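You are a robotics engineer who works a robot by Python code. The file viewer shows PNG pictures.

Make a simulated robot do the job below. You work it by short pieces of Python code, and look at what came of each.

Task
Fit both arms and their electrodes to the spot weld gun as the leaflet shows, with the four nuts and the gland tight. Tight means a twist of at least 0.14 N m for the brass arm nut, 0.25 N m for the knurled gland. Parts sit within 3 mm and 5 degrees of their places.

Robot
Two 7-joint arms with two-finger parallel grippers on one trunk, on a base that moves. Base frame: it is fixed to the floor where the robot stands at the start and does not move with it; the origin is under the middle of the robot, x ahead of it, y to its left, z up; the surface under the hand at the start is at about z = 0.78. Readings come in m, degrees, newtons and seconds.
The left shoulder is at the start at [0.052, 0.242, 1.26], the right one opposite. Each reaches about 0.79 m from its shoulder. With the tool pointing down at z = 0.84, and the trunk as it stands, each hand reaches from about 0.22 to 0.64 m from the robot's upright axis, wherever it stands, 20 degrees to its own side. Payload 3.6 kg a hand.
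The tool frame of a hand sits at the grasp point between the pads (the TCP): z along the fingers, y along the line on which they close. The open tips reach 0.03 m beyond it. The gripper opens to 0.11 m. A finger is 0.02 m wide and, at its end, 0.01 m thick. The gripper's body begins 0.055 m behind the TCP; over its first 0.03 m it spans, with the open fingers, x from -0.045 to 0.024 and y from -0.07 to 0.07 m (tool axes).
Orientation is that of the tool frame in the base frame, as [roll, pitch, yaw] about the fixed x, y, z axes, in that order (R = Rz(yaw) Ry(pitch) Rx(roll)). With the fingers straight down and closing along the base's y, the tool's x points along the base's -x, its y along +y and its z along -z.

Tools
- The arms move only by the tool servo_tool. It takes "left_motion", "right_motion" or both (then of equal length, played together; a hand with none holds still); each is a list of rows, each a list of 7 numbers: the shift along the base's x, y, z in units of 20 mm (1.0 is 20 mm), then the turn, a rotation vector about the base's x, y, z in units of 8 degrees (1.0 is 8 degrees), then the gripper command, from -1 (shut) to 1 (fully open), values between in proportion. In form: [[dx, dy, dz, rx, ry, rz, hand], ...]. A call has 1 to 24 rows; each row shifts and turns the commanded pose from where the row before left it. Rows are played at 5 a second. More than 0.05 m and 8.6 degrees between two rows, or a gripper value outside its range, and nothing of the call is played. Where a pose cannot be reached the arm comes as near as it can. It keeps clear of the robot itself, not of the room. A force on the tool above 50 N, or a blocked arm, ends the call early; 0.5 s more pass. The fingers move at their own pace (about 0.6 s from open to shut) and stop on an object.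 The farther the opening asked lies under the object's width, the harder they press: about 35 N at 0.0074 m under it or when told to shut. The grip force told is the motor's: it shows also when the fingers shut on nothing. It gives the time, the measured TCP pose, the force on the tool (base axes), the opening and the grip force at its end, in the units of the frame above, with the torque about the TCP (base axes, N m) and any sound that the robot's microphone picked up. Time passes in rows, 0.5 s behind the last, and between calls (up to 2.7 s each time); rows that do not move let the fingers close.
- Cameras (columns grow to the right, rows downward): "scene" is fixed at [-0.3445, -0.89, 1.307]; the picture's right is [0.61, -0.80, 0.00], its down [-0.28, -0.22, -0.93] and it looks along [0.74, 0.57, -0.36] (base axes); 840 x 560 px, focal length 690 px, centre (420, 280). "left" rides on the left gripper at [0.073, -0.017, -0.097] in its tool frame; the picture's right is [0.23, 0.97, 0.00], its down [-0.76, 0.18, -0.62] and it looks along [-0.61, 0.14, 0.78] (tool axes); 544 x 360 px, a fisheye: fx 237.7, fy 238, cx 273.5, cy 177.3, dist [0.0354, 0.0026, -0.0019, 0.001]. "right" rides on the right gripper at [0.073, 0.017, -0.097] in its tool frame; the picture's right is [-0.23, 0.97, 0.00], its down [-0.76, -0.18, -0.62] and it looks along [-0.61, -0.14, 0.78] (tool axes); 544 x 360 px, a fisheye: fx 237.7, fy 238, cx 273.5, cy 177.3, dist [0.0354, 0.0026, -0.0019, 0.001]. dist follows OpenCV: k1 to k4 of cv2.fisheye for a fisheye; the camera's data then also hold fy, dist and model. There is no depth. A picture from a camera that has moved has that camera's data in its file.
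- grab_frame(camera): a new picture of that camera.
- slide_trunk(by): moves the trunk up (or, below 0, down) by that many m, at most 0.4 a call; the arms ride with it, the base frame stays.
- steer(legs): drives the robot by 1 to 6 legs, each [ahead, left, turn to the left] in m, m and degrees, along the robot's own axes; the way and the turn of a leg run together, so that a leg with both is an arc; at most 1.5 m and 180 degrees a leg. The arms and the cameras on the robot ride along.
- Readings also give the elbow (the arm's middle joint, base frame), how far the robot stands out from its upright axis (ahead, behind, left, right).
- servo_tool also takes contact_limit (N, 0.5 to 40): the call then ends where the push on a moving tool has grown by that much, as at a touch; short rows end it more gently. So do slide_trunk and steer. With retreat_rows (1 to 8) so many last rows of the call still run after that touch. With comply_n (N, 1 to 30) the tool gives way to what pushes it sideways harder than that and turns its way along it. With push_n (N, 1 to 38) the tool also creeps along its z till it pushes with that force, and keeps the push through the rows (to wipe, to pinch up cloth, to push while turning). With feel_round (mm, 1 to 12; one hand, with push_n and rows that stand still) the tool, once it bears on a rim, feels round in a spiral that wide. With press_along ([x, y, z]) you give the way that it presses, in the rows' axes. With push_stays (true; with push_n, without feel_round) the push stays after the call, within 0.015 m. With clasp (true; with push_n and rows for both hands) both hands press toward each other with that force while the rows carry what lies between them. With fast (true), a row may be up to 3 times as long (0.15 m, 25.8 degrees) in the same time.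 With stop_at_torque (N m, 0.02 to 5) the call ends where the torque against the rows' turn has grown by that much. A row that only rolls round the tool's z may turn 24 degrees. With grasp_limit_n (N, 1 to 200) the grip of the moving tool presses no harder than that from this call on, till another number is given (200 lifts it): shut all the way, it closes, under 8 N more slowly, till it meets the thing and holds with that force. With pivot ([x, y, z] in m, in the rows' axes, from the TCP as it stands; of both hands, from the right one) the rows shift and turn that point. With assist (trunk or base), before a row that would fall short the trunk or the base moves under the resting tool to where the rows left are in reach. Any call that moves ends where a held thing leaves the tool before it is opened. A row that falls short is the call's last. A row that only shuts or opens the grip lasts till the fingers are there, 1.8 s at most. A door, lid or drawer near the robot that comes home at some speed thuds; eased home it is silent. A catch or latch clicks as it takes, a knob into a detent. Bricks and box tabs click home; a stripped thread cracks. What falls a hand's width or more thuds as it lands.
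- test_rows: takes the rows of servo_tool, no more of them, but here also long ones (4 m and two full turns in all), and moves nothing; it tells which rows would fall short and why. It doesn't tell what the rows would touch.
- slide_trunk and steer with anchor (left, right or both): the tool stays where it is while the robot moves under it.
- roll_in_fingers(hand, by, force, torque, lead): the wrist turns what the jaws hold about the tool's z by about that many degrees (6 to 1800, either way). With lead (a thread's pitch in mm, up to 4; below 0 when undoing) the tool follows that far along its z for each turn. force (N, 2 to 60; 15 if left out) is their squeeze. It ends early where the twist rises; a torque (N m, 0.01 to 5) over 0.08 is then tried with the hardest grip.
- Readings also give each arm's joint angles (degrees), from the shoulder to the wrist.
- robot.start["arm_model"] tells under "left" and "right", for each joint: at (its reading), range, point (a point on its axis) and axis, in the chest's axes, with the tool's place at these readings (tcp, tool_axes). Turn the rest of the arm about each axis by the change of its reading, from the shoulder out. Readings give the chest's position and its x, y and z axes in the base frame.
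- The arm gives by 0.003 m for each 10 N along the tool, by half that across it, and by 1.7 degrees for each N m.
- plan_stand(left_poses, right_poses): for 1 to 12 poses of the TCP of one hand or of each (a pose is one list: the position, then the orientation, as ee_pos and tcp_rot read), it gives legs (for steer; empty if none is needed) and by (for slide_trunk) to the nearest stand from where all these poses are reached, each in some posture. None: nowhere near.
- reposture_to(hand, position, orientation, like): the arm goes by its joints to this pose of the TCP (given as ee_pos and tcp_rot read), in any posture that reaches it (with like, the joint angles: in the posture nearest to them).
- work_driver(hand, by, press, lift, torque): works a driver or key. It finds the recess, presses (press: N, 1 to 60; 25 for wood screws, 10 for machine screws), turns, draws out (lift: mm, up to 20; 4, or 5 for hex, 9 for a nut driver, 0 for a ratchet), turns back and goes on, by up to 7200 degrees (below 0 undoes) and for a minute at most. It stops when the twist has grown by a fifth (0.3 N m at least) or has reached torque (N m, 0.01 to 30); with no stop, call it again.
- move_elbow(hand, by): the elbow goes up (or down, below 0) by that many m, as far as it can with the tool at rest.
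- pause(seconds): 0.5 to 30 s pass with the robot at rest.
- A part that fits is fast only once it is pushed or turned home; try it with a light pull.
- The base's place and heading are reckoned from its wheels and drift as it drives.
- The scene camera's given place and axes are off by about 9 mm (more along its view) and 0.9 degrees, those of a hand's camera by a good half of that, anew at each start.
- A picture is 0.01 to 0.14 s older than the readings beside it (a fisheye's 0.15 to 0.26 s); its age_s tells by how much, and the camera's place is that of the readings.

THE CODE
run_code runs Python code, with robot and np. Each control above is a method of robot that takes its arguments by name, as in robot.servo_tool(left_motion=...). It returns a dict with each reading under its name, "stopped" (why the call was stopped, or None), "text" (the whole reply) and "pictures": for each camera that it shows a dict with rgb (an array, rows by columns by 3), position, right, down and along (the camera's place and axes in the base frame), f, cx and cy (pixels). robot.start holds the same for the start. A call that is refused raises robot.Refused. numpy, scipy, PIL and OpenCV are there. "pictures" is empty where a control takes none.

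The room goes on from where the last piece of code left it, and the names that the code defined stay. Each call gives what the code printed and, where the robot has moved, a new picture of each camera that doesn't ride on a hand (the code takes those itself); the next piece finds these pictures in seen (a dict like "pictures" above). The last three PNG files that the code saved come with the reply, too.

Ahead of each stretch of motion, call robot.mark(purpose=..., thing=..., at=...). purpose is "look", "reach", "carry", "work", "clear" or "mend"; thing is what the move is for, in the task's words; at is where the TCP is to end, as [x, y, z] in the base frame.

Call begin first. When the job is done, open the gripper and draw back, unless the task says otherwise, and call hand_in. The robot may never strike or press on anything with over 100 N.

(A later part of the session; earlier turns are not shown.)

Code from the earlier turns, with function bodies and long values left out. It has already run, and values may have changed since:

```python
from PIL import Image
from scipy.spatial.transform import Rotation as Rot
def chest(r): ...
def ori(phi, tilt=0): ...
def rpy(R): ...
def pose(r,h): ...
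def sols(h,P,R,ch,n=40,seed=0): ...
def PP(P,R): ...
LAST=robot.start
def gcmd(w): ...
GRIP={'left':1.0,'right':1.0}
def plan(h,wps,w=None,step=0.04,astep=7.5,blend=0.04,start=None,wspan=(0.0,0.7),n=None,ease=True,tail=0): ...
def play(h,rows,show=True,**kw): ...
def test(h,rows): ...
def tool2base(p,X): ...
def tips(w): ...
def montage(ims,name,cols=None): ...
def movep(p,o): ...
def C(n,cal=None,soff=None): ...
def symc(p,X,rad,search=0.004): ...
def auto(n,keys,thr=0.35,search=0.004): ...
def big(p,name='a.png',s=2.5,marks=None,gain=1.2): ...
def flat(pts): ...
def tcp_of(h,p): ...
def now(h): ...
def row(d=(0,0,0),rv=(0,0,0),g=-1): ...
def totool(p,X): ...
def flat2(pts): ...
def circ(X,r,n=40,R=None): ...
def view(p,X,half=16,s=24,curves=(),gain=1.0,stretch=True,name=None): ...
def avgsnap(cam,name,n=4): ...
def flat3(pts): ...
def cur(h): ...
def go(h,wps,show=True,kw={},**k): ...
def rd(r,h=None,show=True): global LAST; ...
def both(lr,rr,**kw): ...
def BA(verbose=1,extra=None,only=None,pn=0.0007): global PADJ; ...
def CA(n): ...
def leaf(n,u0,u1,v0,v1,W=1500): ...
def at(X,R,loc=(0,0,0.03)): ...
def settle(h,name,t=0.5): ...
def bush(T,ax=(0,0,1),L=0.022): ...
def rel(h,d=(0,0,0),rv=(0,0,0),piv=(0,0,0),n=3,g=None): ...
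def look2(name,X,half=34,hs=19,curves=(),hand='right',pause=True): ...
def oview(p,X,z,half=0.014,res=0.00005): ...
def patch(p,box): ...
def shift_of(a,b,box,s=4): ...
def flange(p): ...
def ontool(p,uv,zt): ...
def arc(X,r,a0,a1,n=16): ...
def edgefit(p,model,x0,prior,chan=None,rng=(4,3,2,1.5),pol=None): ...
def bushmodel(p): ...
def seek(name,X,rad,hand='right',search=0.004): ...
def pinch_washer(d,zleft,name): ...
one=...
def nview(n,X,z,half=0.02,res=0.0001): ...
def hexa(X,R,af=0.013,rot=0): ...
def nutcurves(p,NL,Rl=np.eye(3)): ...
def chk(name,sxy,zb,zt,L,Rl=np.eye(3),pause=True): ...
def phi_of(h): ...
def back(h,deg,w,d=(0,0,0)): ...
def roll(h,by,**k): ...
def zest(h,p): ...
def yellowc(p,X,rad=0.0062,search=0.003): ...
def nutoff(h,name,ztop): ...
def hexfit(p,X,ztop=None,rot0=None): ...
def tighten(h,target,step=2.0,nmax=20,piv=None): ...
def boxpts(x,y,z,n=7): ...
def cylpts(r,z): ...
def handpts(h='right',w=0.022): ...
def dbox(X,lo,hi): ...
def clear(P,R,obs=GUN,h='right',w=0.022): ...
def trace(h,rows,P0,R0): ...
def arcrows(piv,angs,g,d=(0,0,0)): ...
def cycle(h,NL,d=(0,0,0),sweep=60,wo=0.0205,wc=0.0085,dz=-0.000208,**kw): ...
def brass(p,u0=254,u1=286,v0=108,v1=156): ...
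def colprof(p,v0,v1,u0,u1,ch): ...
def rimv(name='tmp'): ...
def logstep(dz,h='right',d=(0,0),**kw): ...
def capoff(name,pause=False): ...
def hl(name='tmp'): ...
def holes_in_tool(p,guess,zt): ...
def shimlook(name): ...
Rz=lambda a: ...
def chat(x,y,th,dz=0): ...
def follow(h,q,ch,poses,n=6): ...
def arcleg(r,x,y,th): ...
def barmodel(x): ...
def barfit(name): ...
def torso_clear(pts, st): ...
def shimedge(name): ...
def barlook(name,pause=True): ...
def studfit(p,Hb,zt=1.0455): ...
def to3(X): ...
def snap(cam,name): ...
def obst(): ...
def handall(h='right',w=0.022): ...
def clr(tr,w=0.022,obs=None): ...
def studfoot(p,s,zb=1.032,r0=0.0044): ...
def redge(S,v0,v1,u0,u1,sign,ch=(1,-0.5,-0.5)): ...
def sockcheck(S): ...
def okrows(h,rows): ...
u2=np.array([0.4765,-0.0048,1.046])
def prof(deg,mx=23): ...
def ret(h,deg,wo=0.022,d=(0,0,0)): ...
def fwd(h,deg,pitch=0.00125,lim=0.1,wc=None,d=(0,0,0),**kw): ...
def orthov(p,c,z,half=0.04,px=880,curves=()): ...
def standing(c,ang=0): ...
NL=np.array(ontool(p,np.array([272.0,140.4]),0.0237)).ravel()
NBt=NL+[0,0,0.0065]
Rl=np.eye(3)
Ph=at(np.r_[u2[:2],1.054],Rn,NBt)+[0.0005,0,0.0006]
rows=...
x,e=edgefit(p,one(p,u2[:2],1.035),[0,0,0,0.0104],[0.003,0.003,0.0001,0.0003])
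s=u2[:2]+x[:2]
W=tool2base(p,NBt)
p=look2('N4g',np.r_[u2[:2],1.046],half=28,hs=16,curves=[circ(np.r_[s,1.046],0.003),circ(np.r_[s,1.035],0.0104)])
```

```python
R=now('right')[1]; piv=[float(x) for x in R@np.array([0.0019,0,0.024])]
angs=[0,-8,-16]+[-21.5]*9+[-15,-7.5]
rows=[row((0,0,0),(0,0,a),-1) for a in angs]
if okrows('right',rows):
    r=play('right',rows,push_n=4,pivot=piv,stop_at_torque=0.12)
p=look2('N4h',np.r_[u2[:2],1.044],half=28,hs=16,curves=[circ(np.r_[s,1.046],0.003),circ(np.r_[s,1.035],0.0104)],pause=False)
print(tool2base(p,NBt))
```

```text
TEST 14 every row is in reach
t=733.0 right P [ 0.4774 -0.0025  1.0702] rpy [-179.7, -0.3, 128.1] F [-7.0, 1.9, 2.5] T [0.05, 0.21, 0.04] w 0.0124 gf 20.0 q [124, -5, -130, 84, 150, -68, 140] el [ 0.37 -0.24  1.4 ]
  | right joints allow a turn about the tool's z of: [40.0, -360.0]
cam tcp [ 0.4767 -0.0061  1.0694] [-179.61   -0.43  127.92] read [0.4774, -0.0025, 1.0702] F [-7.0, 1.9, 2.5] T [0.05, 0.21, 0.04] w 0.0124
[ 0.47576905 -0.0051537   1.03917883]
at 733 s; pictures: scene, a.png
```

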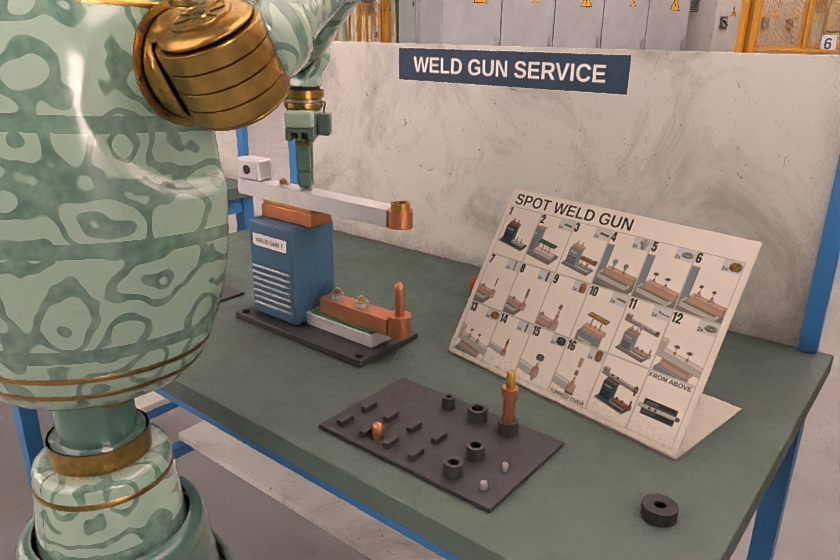

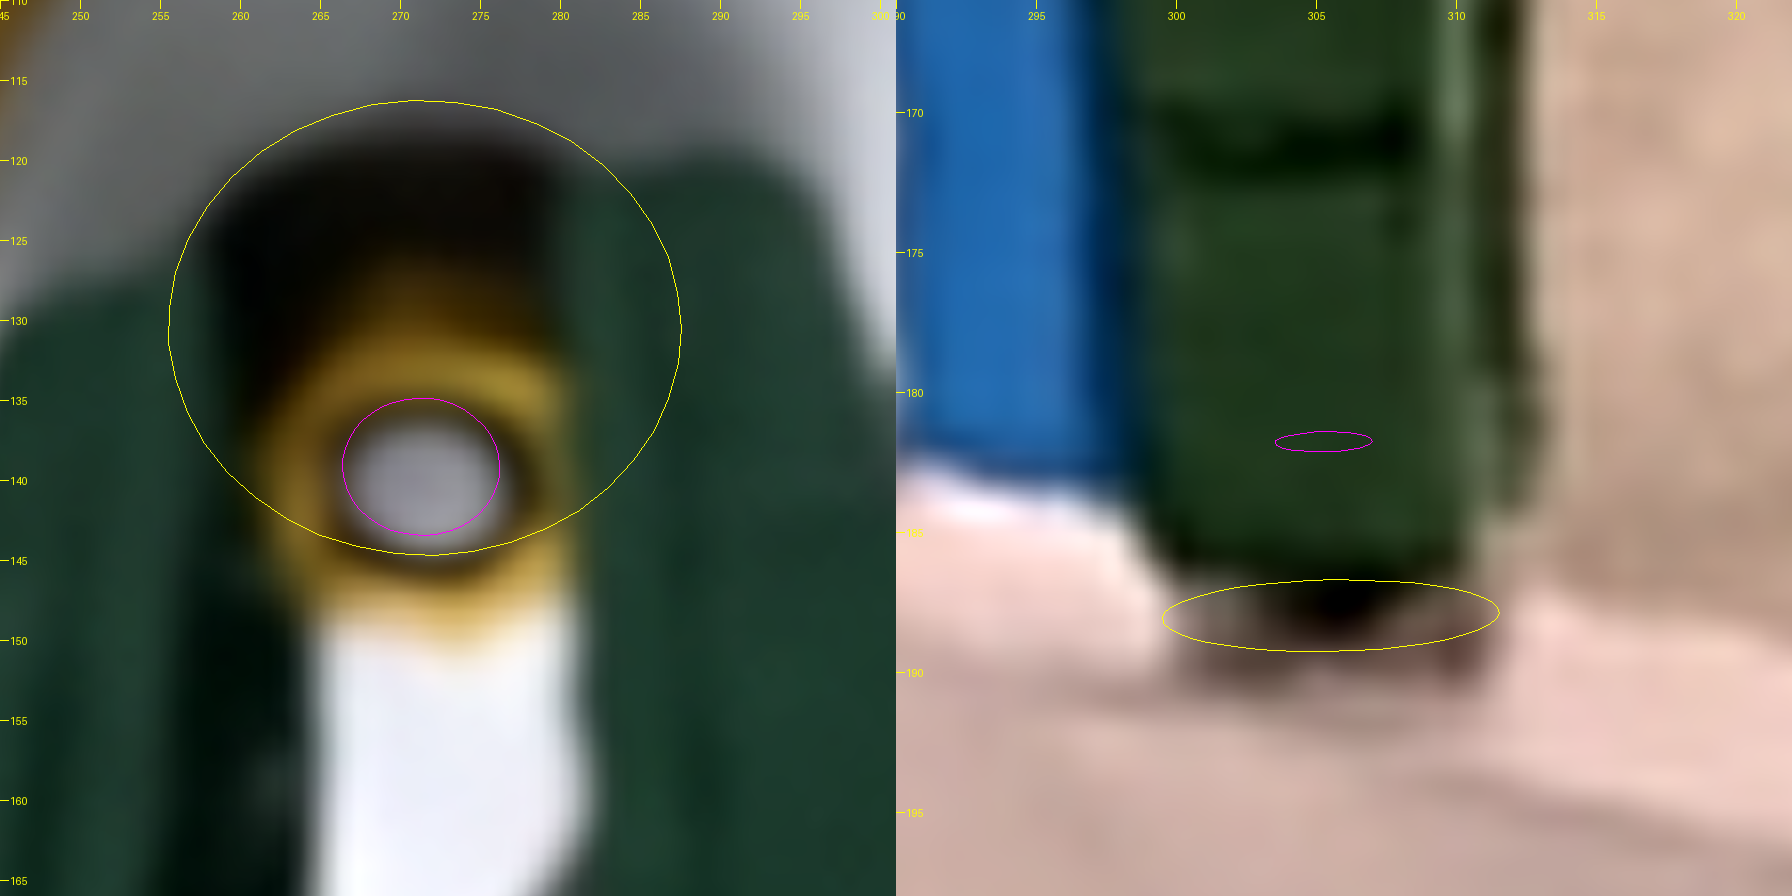

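```python
r=ret('right',240,d=(-0.0022,0.0016,0.0003))
avgsnap('right','N4i'); p=C('N4i'); Y=hexfit(p,np.r_[s,p['tcp'][0][2]-(LAST['right_ee_pos'][2]-1.0458)]); off=totool(p,Y[0]); print(Y,off)
d=p['tcp'][1]@np.array([off[0]+0.0014,off[1]+0.0003,0]); print(d)
view(p,np.r_[s,1.045],half=28,s=16,curves=[circ(Y[0],0.004),circ(Y[0],0.0075)],name='a.png')
```

```text
ret phi 8.6 [0.4768, -0.0031, 1.0681] F [-0.1, -0.2, -0.3] w 0.0222 
(array([ 0.47606231, -0.00259992,  1.04586244]), np.float64(10.193786529572115), np.float64(0.05666937337795775), np.float64(0.07090480625629425)) [-0.00072352 -0.00136892  0.02230178]
[0.00051299 0.0011563  0.00000614]
at 738 s; pictures: scene, a.png
```

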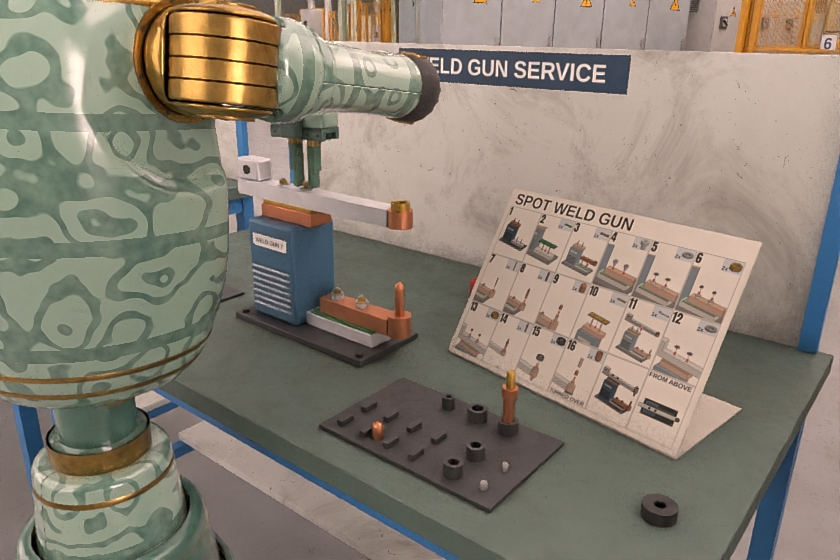

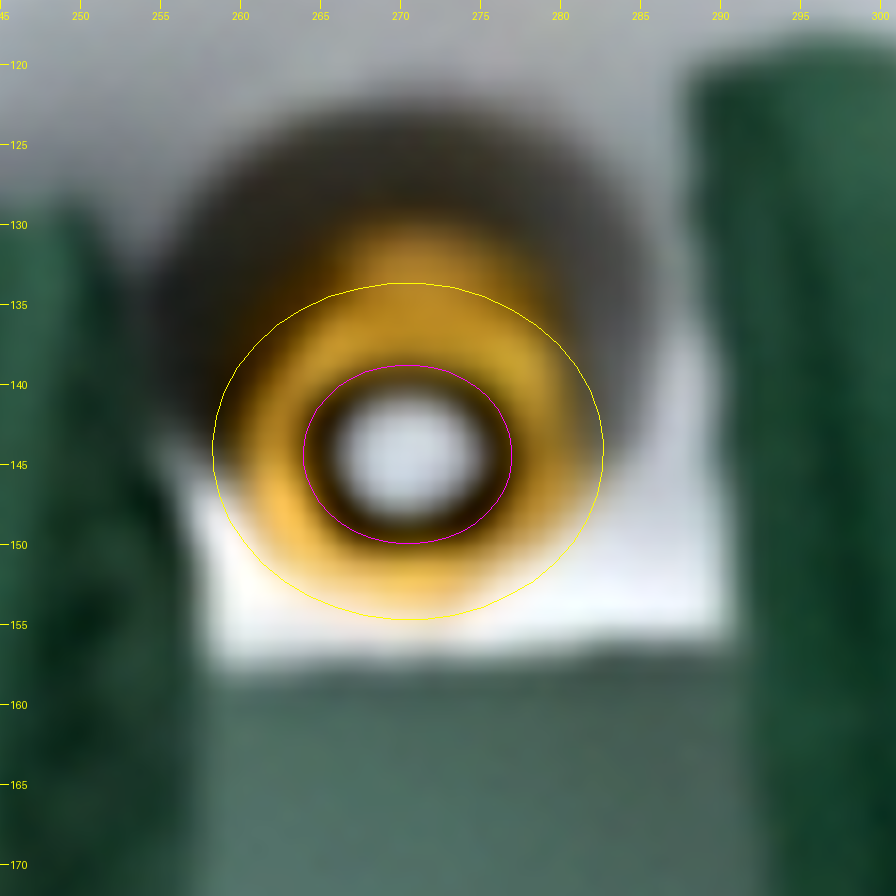

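```python
tot=240
r=fwd('right',180,d=(0,0.0008,0.0006),lim=0.08); tot+=180
for i in range(7):
    if r['stopped'] or r['right_grip_width']>0.0133 or abs(r['right_wrist_torque'][2])>0.06 or np.linalg.norm(r['right_force'])>9: break
    z=LAST['right_ee_pos'][2]; F=np.array(LAST['right_force'])
    dxy=F[:2]*0.00012 if np.linalg.norm(F[:2])>4 else np.zeros(2)
    r=ret('right',180,d=(dxy[0],dxy[1],float(np.clip(1.0684-z,0,0.001)))); r=fwd('right',180,lim=0.08)
    tot+=180
print(tot)
p=look2('N4j',np.r_[u2[:2],1.044],half=30,hs=16,curves=[circ(u2,0.003),circ(np.r_[u2[:2],1.035],0.010)],pause=False)
```

```text
t 740.1 fwd phi 187.8 [0.4766, -0.0034, 1.0683] F [-3.7, 0.6, 1.9] T [0.07, 0.09, 0.02] w 0.0119 gf 21.3  []
  ret phi 8.3 [0.4785, -0.0039, 1.069] F [-0.5, -0.7, -0.5] w 0.0225 
t 746.2 fwd phi 187.9 [0.4756, -0.004, 1.0674] F [-6.7, -0.4, 1.9] T [-0.04, 0.19, -0.01] w 0.0125 gf 19.2  []
  ret phi 8.4 [0.4796, -0.0039, 1.0688] F [0.7, 0.3, -0.1] w 0.0223 
t 752.2 fwd phi 187.9 [0.4764, -0.0034, 1.069] F [-3.7, 0.2, -0.2] T [0.05, 0.1, 0.04] w 0.0122 gf 21.8  []
  ret phi 8.4 [0.4777, -0.0045, 1.0678] F [-0.3, 0.1, -0.5] w 0.0221 
t 757.7 fwd phi 188.1 [0.4762, -0.0037, 1.0669] F [-0.4, -0.4, 1.3] T [-0.09, -0.02, 0.01] w 0.0124 gf 21.9  []
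  ret phi 8.4 [0.4779, -0.003, 1.0672] F [-0.9, 1.1, 0.1] w 0.0222 
t 764.4 fwd phi 188.2 [0.4771, -0.0029, 1.0675] F [-2.1, 0.3, 0.1] T [0.04, -0.03, 0.06] w 0.0125 gf 21.0  []
  ret phi 8.5 [0.4784, -0.004, 1.0692] F [-1.2, 0.3, -0.5] w 0.0225 
t 770.2 fwd phi 188.0 [0.4763, -0.0031, 1.0678] F [-4.4, -0.2, 0.2] T [-0.04, 0.11, 0.02] w 0.0124 gf 20.7  []
  ret phi 8.1 [0.4765, -0.0031, 1.0701] F [-0.9, -0.2, 0.5] w 0.0223 
t 776.3 fwd phi 245.2 [0.4775, -0.0021, 1.0683] F [0.0, 0.9, 0.8] T [0.03, 0.02, -0.08] w 0.0123 gf 19.9 stopped in row 9 (right hand): the torque grew by the amount asked; the commanded pose is now the measured one []
1500
cam tcp [ 0.4781 -0.0032  1.0677] [-179.99   -0.19 -114.73] read [0.4775, -0.0021, 1.0683] F [0.0, 0.9, 0.8] T [0.03, 0.02, -0.08] w 0.0123
at 776 s; pictures: scene, a.png
```

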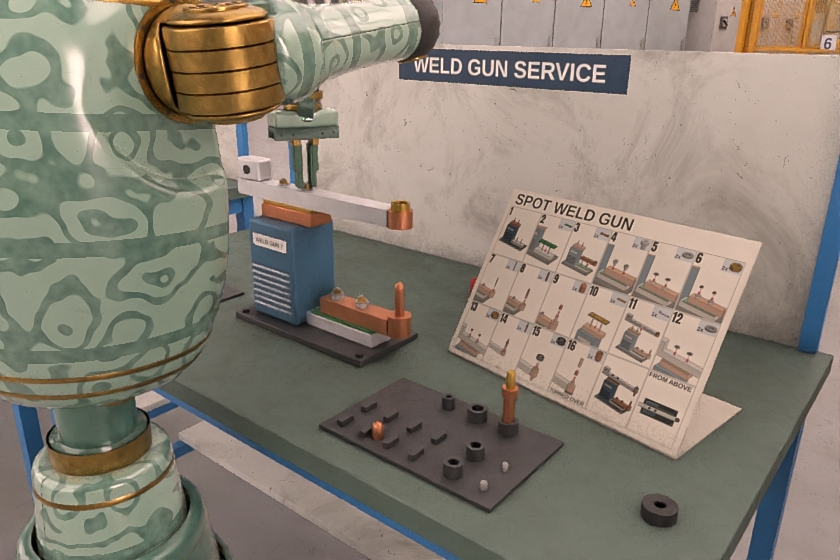

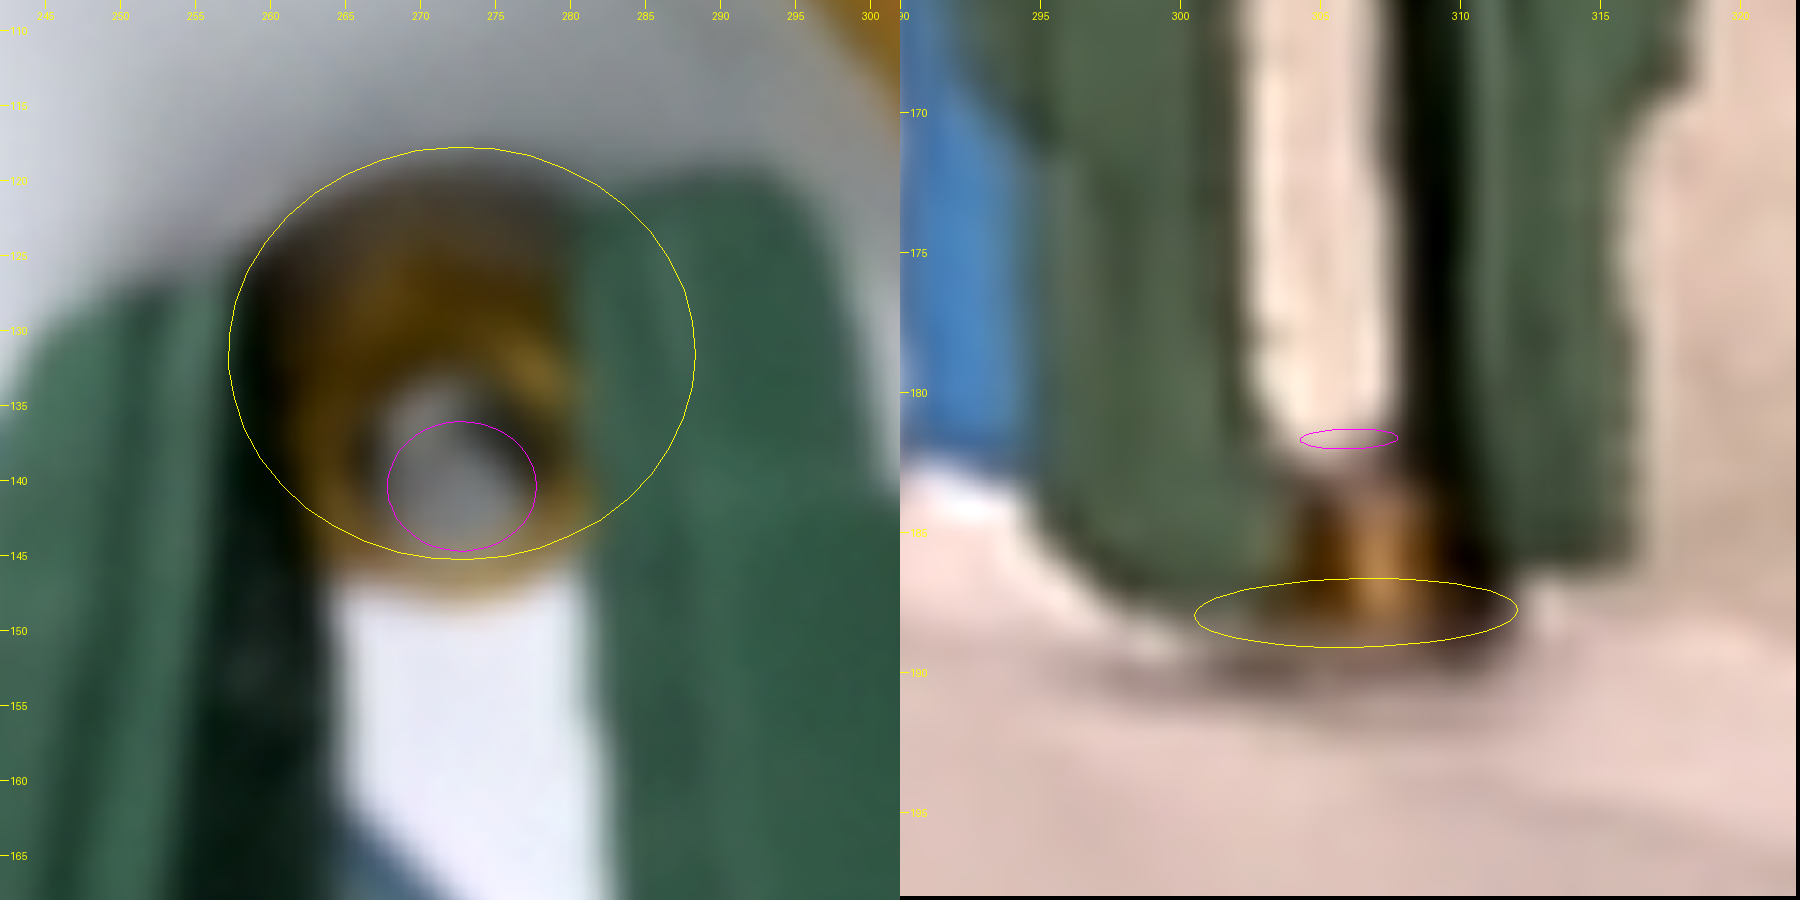

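```python
r=play('right',[row(g=-1)]*2,grasp_limit_n=200)
out=tighten('right',0.2,step=2.5,nmax=10)
print(LAST['right_force'],LAST['right_wrist_torque'],LAST['right_gripper_force'])
avgsnap('scene','S9'); S=C('S9')
H=to3(np.array([0.3858,-0.4846,0.83])); print(H)
montage([view(S,H,half=50,s=9),view(S,np.array([0.473,-0.2187,1.0]),half=45,s=10)],'a.png')
Image.fromarray(S['rgb'][290:470,440:770]).resize((1980,1080),Image.LANCZOS).save('b.png')
```

```text
t=776.8 right P [ 0.4775 -0.0021  1.0683] rpy [180.0, 0.0, -114.8] F [-1.0, -0.5, 1.4] T [0.02, 0.03, 0.0] w 0.0122 gf 35.0 q [103, 5, -102, 84, 128, -96, 46] el [ 0.41 -0.28  1.3 ]
  | right joints allow a turn about the tool's z of: [160.0, -250.0]
[(np.float64(243.4), 0.09, 0.0122), (np.float64(241.1), 0.13, 0.0122), (np.float64(238.0), 0.09, 0.0122), (np.float64(235.9), 0.16, 0.0122), (np.float64(233.7), 0.19, 0.0123), (np.float64(231.1), 0.22, 0.0123)]
[1.0, 1.1, 0.9] [0.08, -0.07, 0.22] 34.8
[ 0.37900493 -0.4878963   0.83      ]
at 781 s; pictures: scene, a.png, b.png
```

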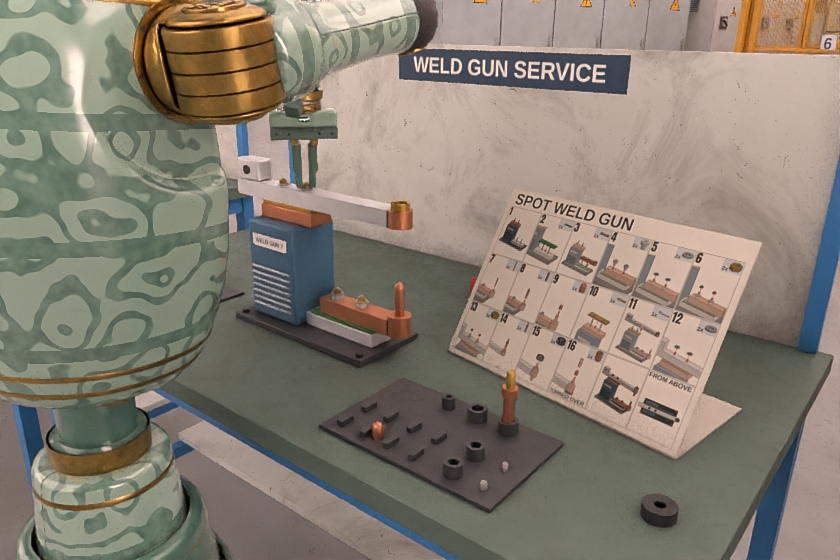

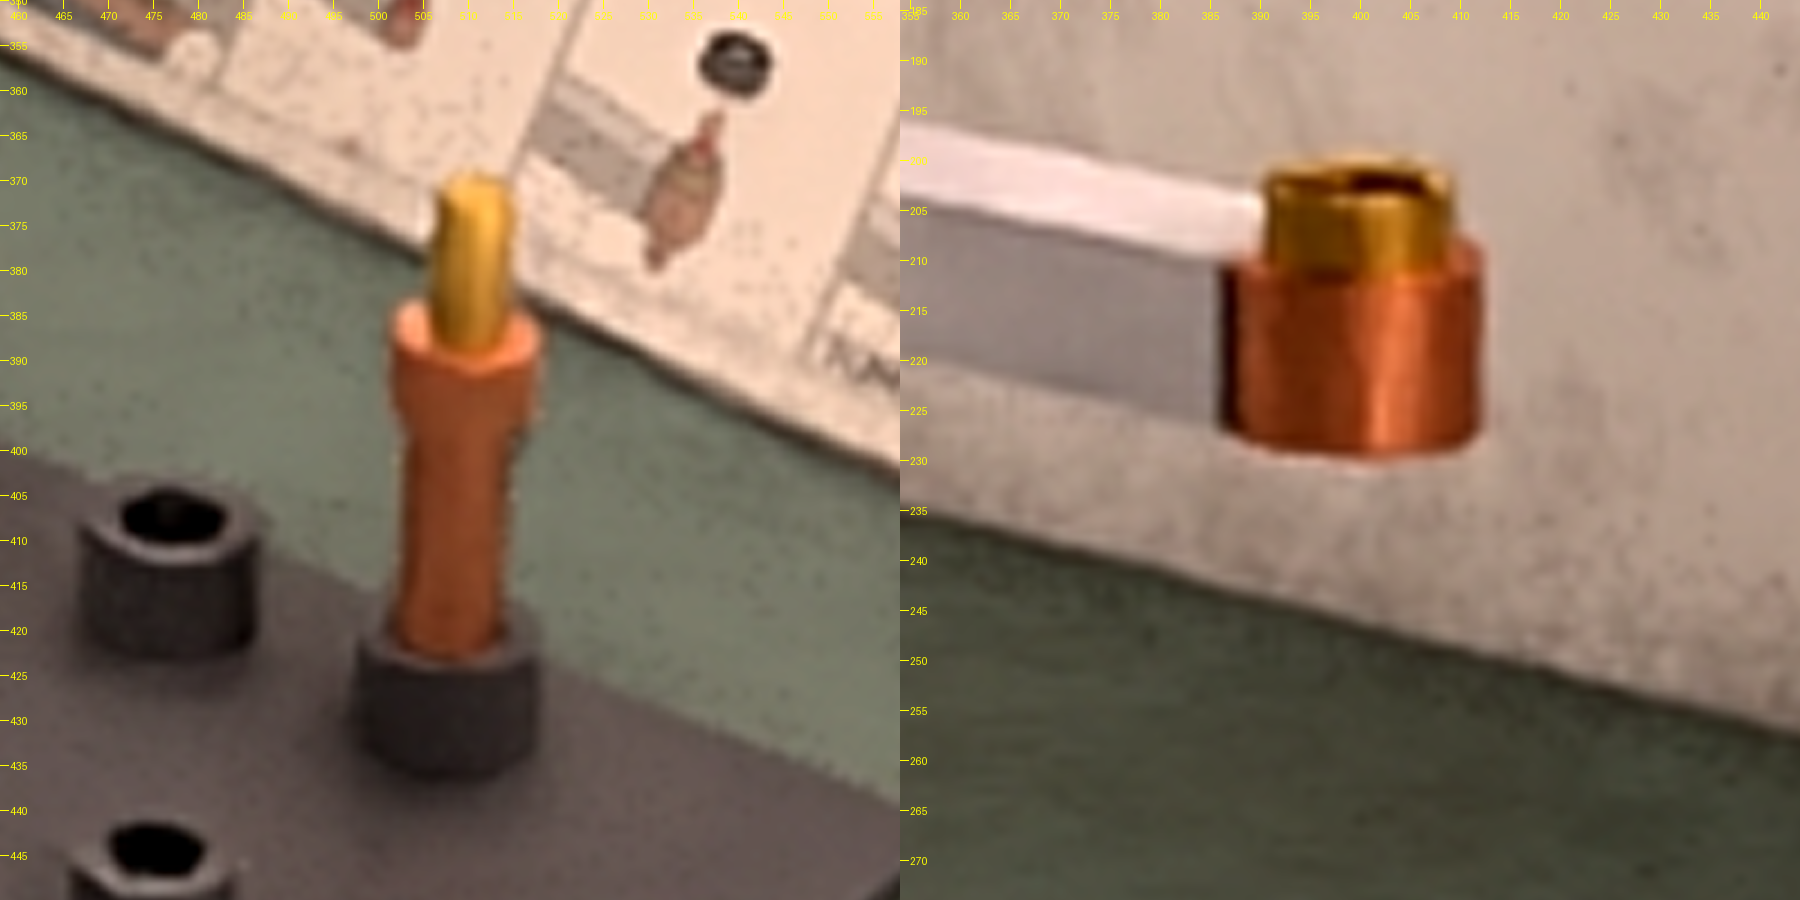

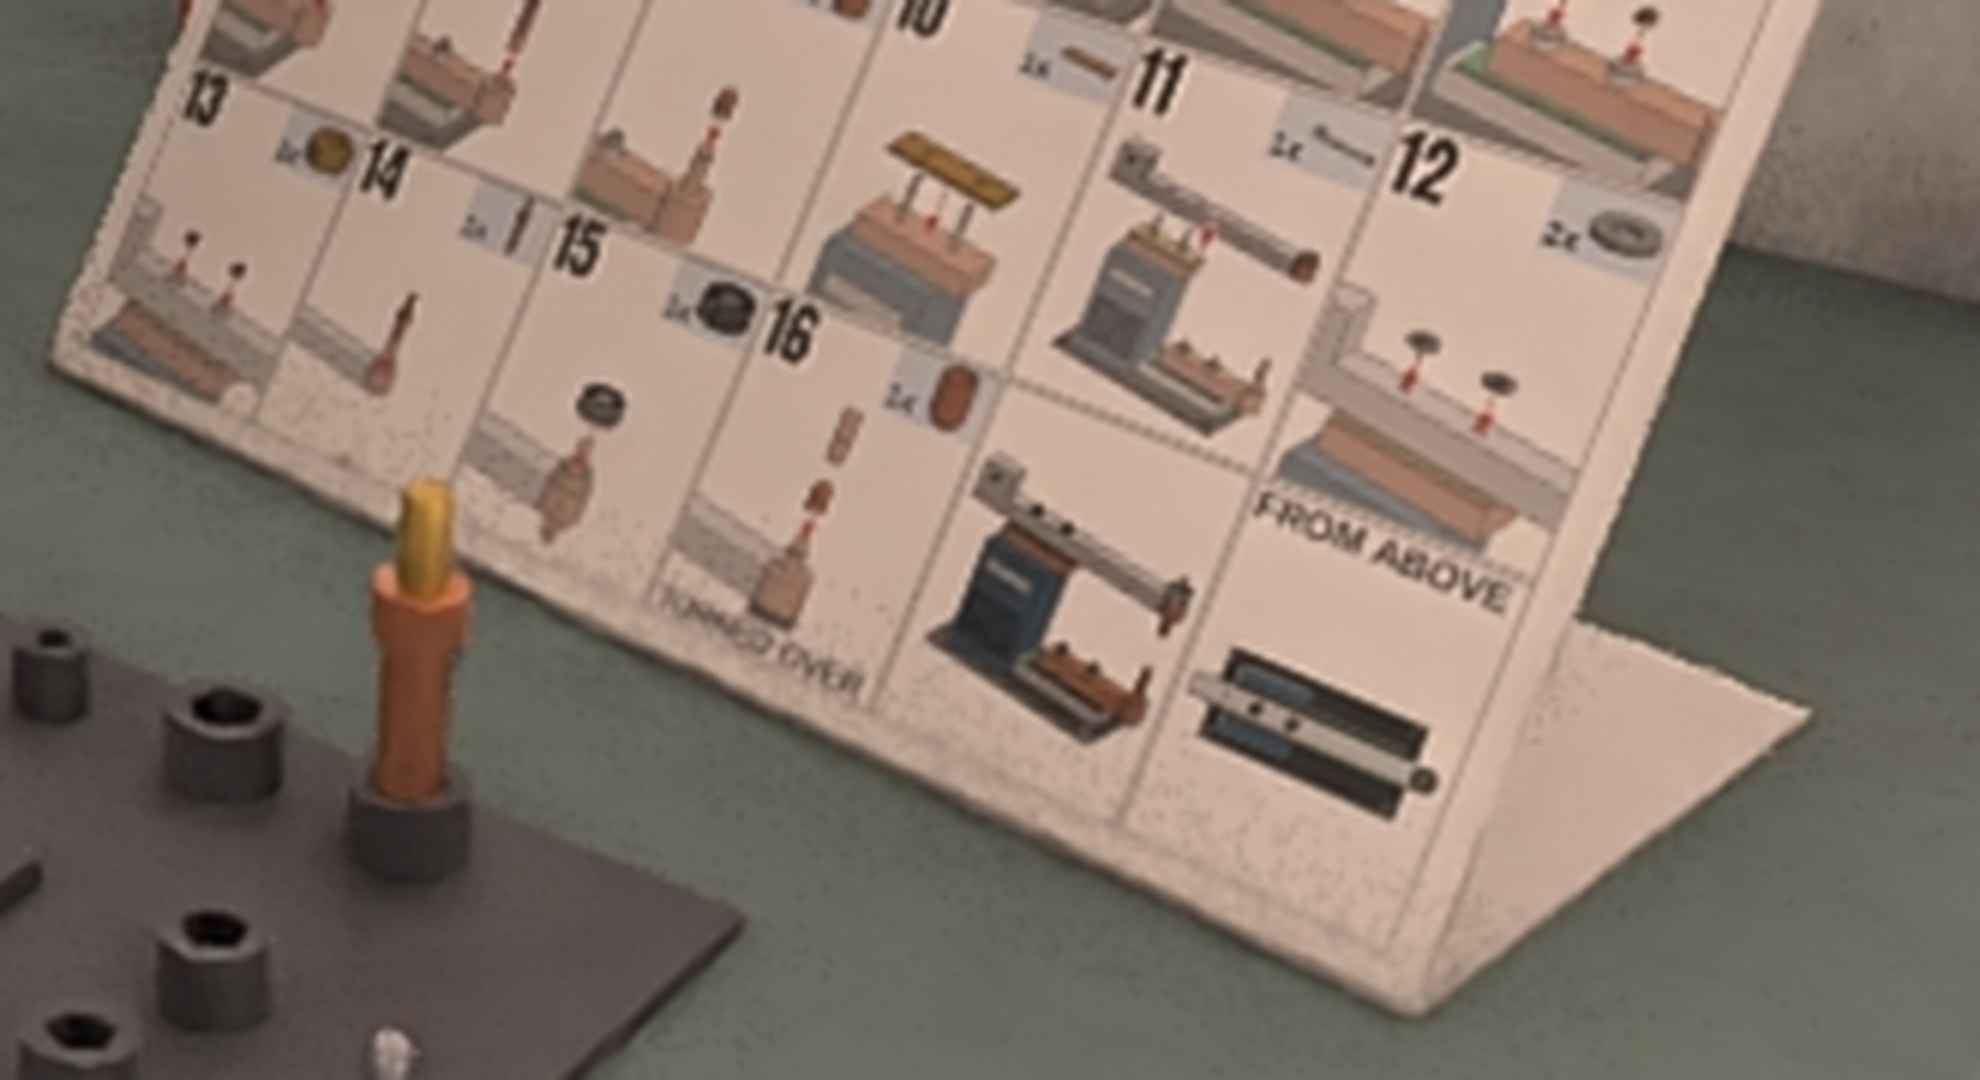

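```python
P0,R0=cur('right')
pre=[row((0,0,0),(0,0,1.5),gcmd(0.026)),row(g=gcmd(0.026))]
R1=Rot.from_euler('z',1.5,degrees=True).as_matrix()@R0
Hh=np.array([0.379,-0.488,0.922]); Rh=ori(303)
GRIP['right']=gcmd(0.026)
rows=plan('right',[(P0+[0,0,0.04],R1),(np.array([0.452,-0.185,1.105]),ori(272)),(np.array([0.415,-0.36,1.04]),Rh),(Hh+[0,0,0.035],Rh),(Hh,Rh)],start=(P0,R1),w=0.04,wspan=(0.25,0.7),blend=0.05)
tr=trace('right',rows,P0,R1); print(len(rows),okrows('right',pre+rows)); print(clr(tr,w=0.04))
print([tuple(np.round(t[0],3)) for t in tr])
k=int(np.argmin([abs(t[0][1]+0.18) for t in tr])); print(k)
```

```text
TEST 20 every row is in reach
18 True
[0.004, 0.018, 0.039, 0.043, 0.043, 0.043, 0.043, 0.022, 0.01, -0.002, 0.024, 0.057, 0.076, 0.1, 0.129, 0.159, 0.19, 0.201, 0.201]
[(np.float64(0.478), np.float64(-0.003), np.float64(1.067)), (np.float64(0.478), np.float64(-0.003), np.float64(1.081)), (np.float64(0.476), np.float64(-0.014), np.float64(1.103)), (np.float64(0.473), np.float64(-0.037), np.float64(1.106)), (np.float64(0.468), np.float64(-0.07), np.float64(1.106)), (np.float64(0.464), np.float64(-0.104), np.float64(1.106)), (np.float64(0.459), np.float64(-0.138), np.float64(1.106)), (np.float64(0.454), np.float64(-0.171), np.float64(1.103)), (np.float64(0.447), np.float64(-0.207), np.float64(1.096)), (np.float64(0.44), np.float64(-0.243), np.float64(1.084)), (np.float64(0.432), np.float64(-0.279), np.float64(1.07)), (np.float64(0.425), np.float64(-0.315), np.float64(1.057)), (np.float64(0.417), np.float64(-0.35), np.float64(1.042)), (np.float64(0.408), np.float64(-0.384), np.float64(1.024)), (np.float64(0.399), np.float64(-0.416), np.float64(1.004)), (np.float64(0.39), np.float64(-0.448), np.float64(0.983)), (np.float64(0.382), np.float64(-0.478), np.float64(0.96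)), (np.float64(0.379), np.float64(-0.488), np.float64(0.936)), (np.float64(0.379), np.float64(-0.488), np.float64(0.922))]
7
at 781 s; pictures: scene
```

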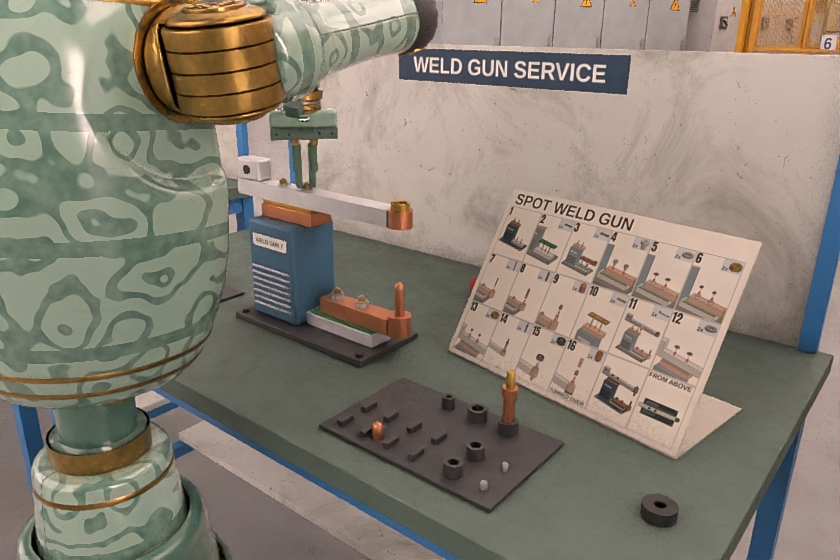

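```python
rows=plan('right',[(P0+[0,0,0.04],R1),(np.array([0.45,-0.20,1.122]),ori(275)),(np.array([0.42,-0.33,1.07]),Rh),(Hh+[0,0,0.035],Rh),(Hh,Rh)],start=(P0,R1),w=0.04,wspan=(0.25,0.7),blend=0.05)
tr=trace('right',rows,P0,R1); c=clr(tr,w=0.04); print(c)
k=int(np.argmin([abs(t[0][1]+0.175) for t in tr])); print(k,tr[k][0])
if okrows('right',pre+rows) and min(c[1:])>0.015:
    robot.mark(purpose='clear',thing='fourth brass arm nut',at=[0.4775,-0.003,1.105])
    r=play('right',pre+rows[:2],show=False)
    robot.mark(purpose='reach',thing='upper electrode holder',at=[0.379,-0.488,0.892])
    r=play('right',rows[2:k])
    avgsnap('right','K1'); p=C('K1')
    r=play('right',rows[k:])
    q=settle('right','H1')
    SK=np.array([0.473,-0.2187,1.045])
    montage([view(p,SK,half=40,s=11,curves=[circ(SK,0.0145),circ(SK,0.009)]),view(q,np.array([0.379,-0.488,0.85]),half=40,s=11,curves=[circ(np.array([0.379,-0.488,0.875]),0.006),circ(np.array([0.379,-0.488,0.853]),0.012)])],'a.png')
```

```text
[0.004, 0.018, 0.04, 0.046, 0.049, 0.052, 0.054, 0.038, 0.031, 0.023, 0.016, 0.043, 0.069, 0.088, 0.108, 0.134, 0.163, 0.191, 0.201, 0.201]
7 [ 0.45479462 -0.16533567  1.11895092]
TEST 21 every row is in reach
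t=783.8 right P [ 0.453  -0.1656  1.1194] rpy [180.0, 0.4, -92.8] F [-0.8, 0.1, -0.6] T [0.02, -0.01, -0.01] w 0.0292 gf 0.0 q [108, 36, -97, 112, 133, -105, 26] el [ 0.38 -0.44  1.32]
  | right joints allow a turn about the tool's z of: [180.0, -240.0]
t=786.6 right P [ 0.3788 -0.4889  0.9239] rpy [179.8, 0.5, -57.1] F [-0.2, 0.4, 0.5] T [0.01, 0.02, 0.01] w 0.0405 gf 0.1 q [73, 90, -97, 117, 97, -76, -66] el [ 0.16 -0.62  1.25]
  | right joints allow a turn about the tool's z of: [230.0, -100.0]
at 787 s; pictures: scene, a.png
```

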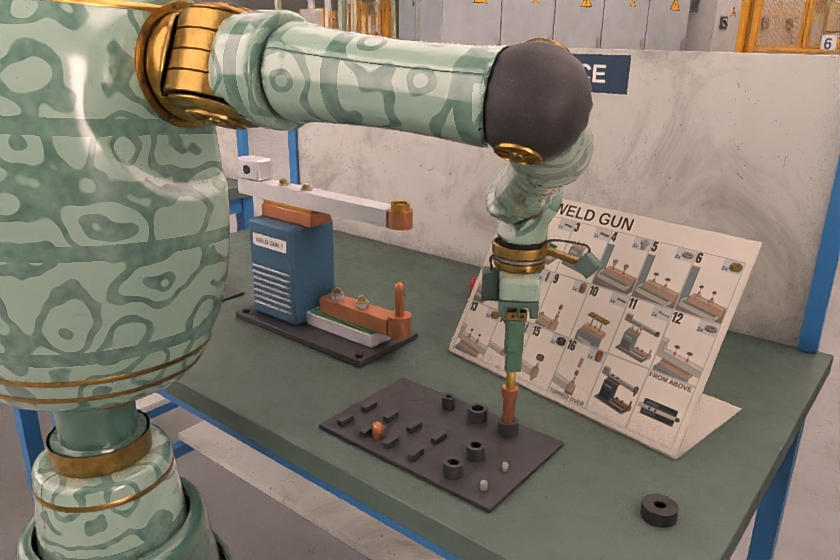

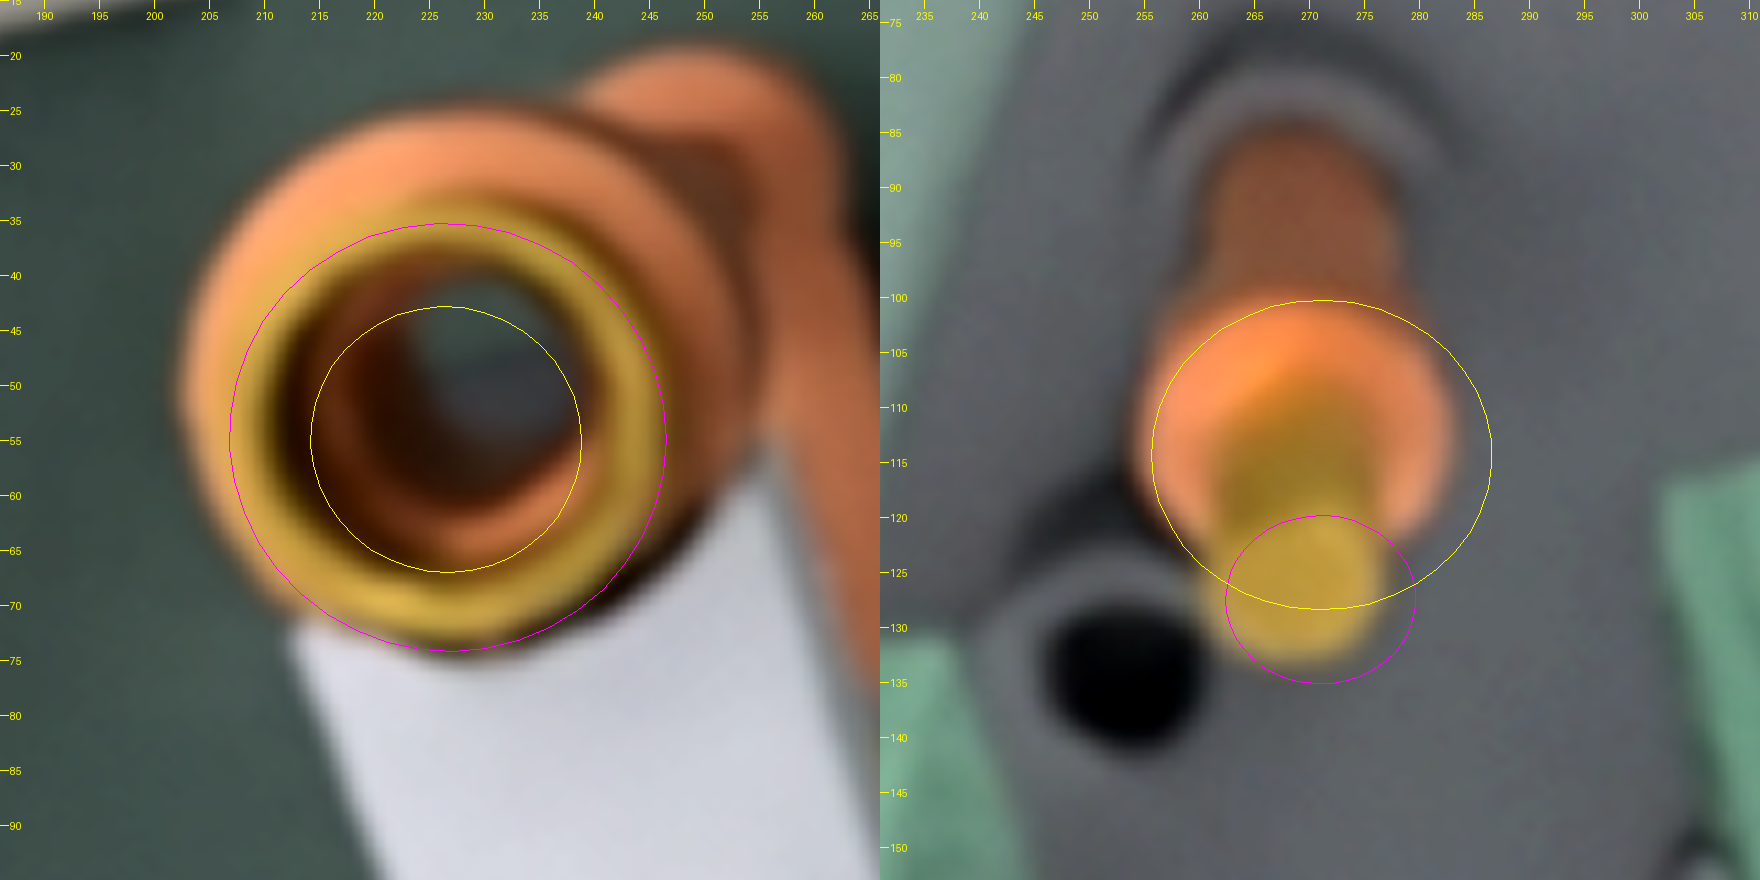

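```python
p=C('K1'); q=C('H1'); avgsnap('scene','S10'); S=C('S10')
mK=lambda x:[circ(np.r_[x[:2],1.045],x[2]),arc(np.r_[x[:2],1.032],x[3],170,350)]
xK,e=edgefit(p,mK,[0.4725,-0.2195,0.0115,0.02],[0.003,0.003,0.001,0.001],rng=(2,1.5,1)); print('socket',xK,e)
az=np.degrees(np.arctan2(*(q['position'][:2]-[0.379,-0.488])[::-1]))
mH=lambda x:[arc(np.r_[x[:2],0.853],x[2],az-130,az+130),arc(np.r_[x[3:5],0.875],x[5],az+80,az+280)]
xH,e=edgefit(q,mH,[0.3805,-0.488,0.011,0.381,-0.488,0.0057],[0.003,0.003,0.001,0.003,0.003,0.001],rng=(2.5,2,1.5)); print('holder',xH,e)
cv=[circ(np.r_[xH[:2],0.853],xH[2]),circ(np.r_[xH[3:5],0.875],xH[5]),circ(np.r_[xH[:2],0.841],xH[2]),circ(np.r_[xH[:2],0.803],0.008),circ(np.r_[xH[:2],0.7845],0.014)]
montage([view(p,SK,half=36,s=8,curves=mK(xK)),view(q,np.array([0.379,-0.488,0.84]),half=36,s=8,curves=cv),view(S,np.array([0.379,-0.488,0.835]),half=48,s=8,curves=cv)],'a.png')
print(q['tcp'][0],LAST['right_ee_pos'])
```

```text
socket [ 0.47312833 -0.22036436  0.01154802  0.01967146] 0.31
holder [ 0.38122035 -0.48854553  0.0108075   0.38138228 -0.48849752  0.00573094] 0.29
[ 0.37870254 -0.4896223   0.92047439] [0.3791, -0.4893, 0.9236]
at 787 s; pictures: none, as the robot has not moved
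```

View /tmp/a.png

```text
The path /tmp/a.png does not exist. Please provide a valid path.
```

```python
import os; print(os.getcwd())
ims=[view(p,SK,half=36,s=8,curves=mK(xK)),view(q,np.array([0.379,-0.488,0.84]),half=36,s=8,curves=cv),view(S,np.array([0.379,-0.488,0.835]),half=48,s=8,curves=cv)]
montage(ims,'c.png')
```

```text
/workdir/runs/start0
at 787 s; pictures: none, as the robot has not moved
```

```python
ims=[view(p,SK,half=36,s=8,curves=mK(xK)),view(q,np.array([0.379,-0.488,0.84]),half=36,s=8,curves=cv),view(S,np.array([0.379,-0.488,0.835]),half=48,s=6,curves=cv)]
montage(ims,'a.png')
```

```text
at 787 s; pictures: a.png
```

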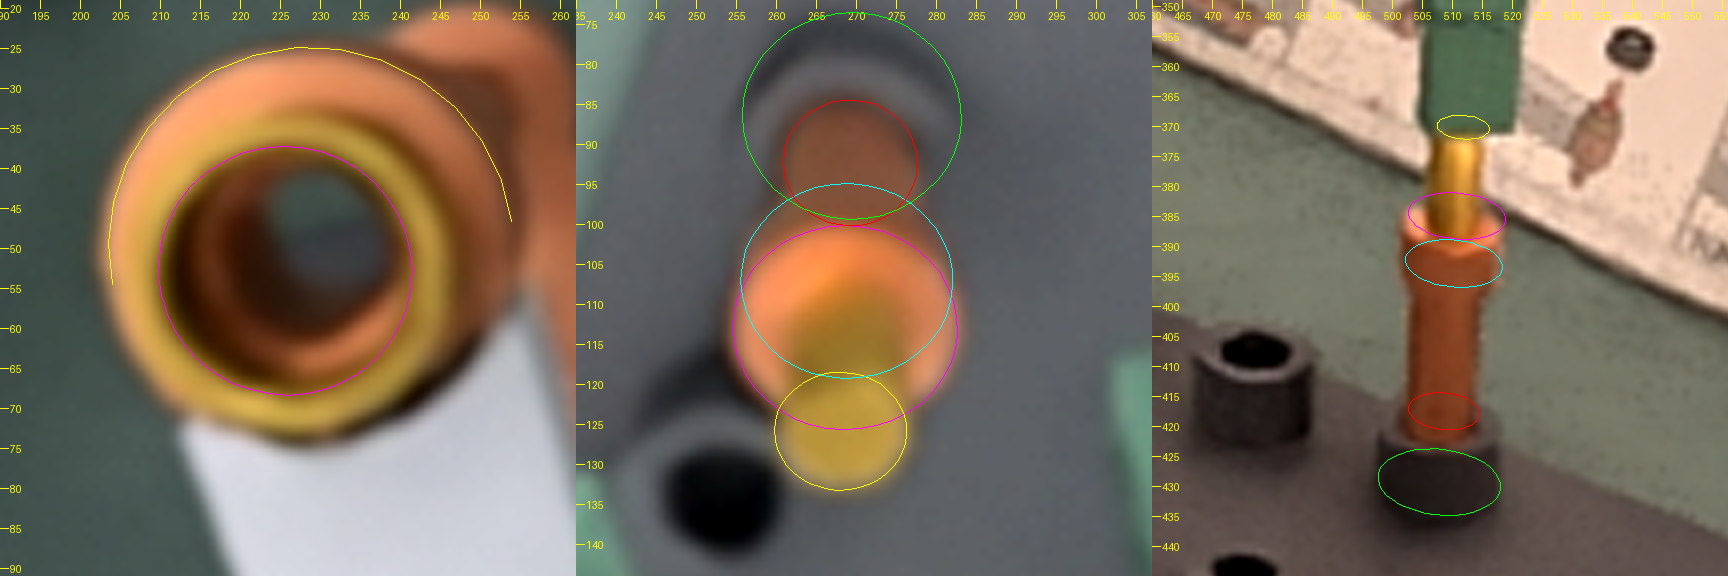

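```python
Pc,Rc=q['tcp']; Rh=ori(303)
tgt=np.r_[0.3813,-0.4885,0]-Rh@np.array([-0.0014,0,0]); tgt[2]=Pc[2]-0.0314
rows=plan('right',[(np.r_[tgt[:2],Pc[2]-0.014],Rh),(tgt,Rh)],start=(Pc,Rc),w=0.024,wspan=(0.2,1),n=5,blend=0.008)
r=play('right',rows,show=False)
r=play('right',[row(g=-1)]*2,grasp_limit_n=200)
p=look2('H2',np.array([0.381,-0.4885,0.85]),half=46,hs=46,curves=cv)
```

```text
t=789.2 right P [ 0.3828 -0.4871  0.8912] rpy [179.8, 0.1, -57.3] F [0.6, -0.2, 1.7] T [-0.04, 0.04, -0.01] w 0.011 gf 34.9 q [69, 86, -99, 113, 92, -70, -66] el [ 0.17 -0.61  1.24]
  | right joints allow a turn about the tool's z of: [230.0, -100.0]
cam tcp [ 0.3807 -0.4883  0.8902] [179.72  -0.09 -57.4 ] read [0.3828, -0.4871, 0.8912] F [0.1, -0.8, 1.1] T [-0.05, 0.04, 0.01] w 0.011
at 790 s; pictures: scene, a.png
```

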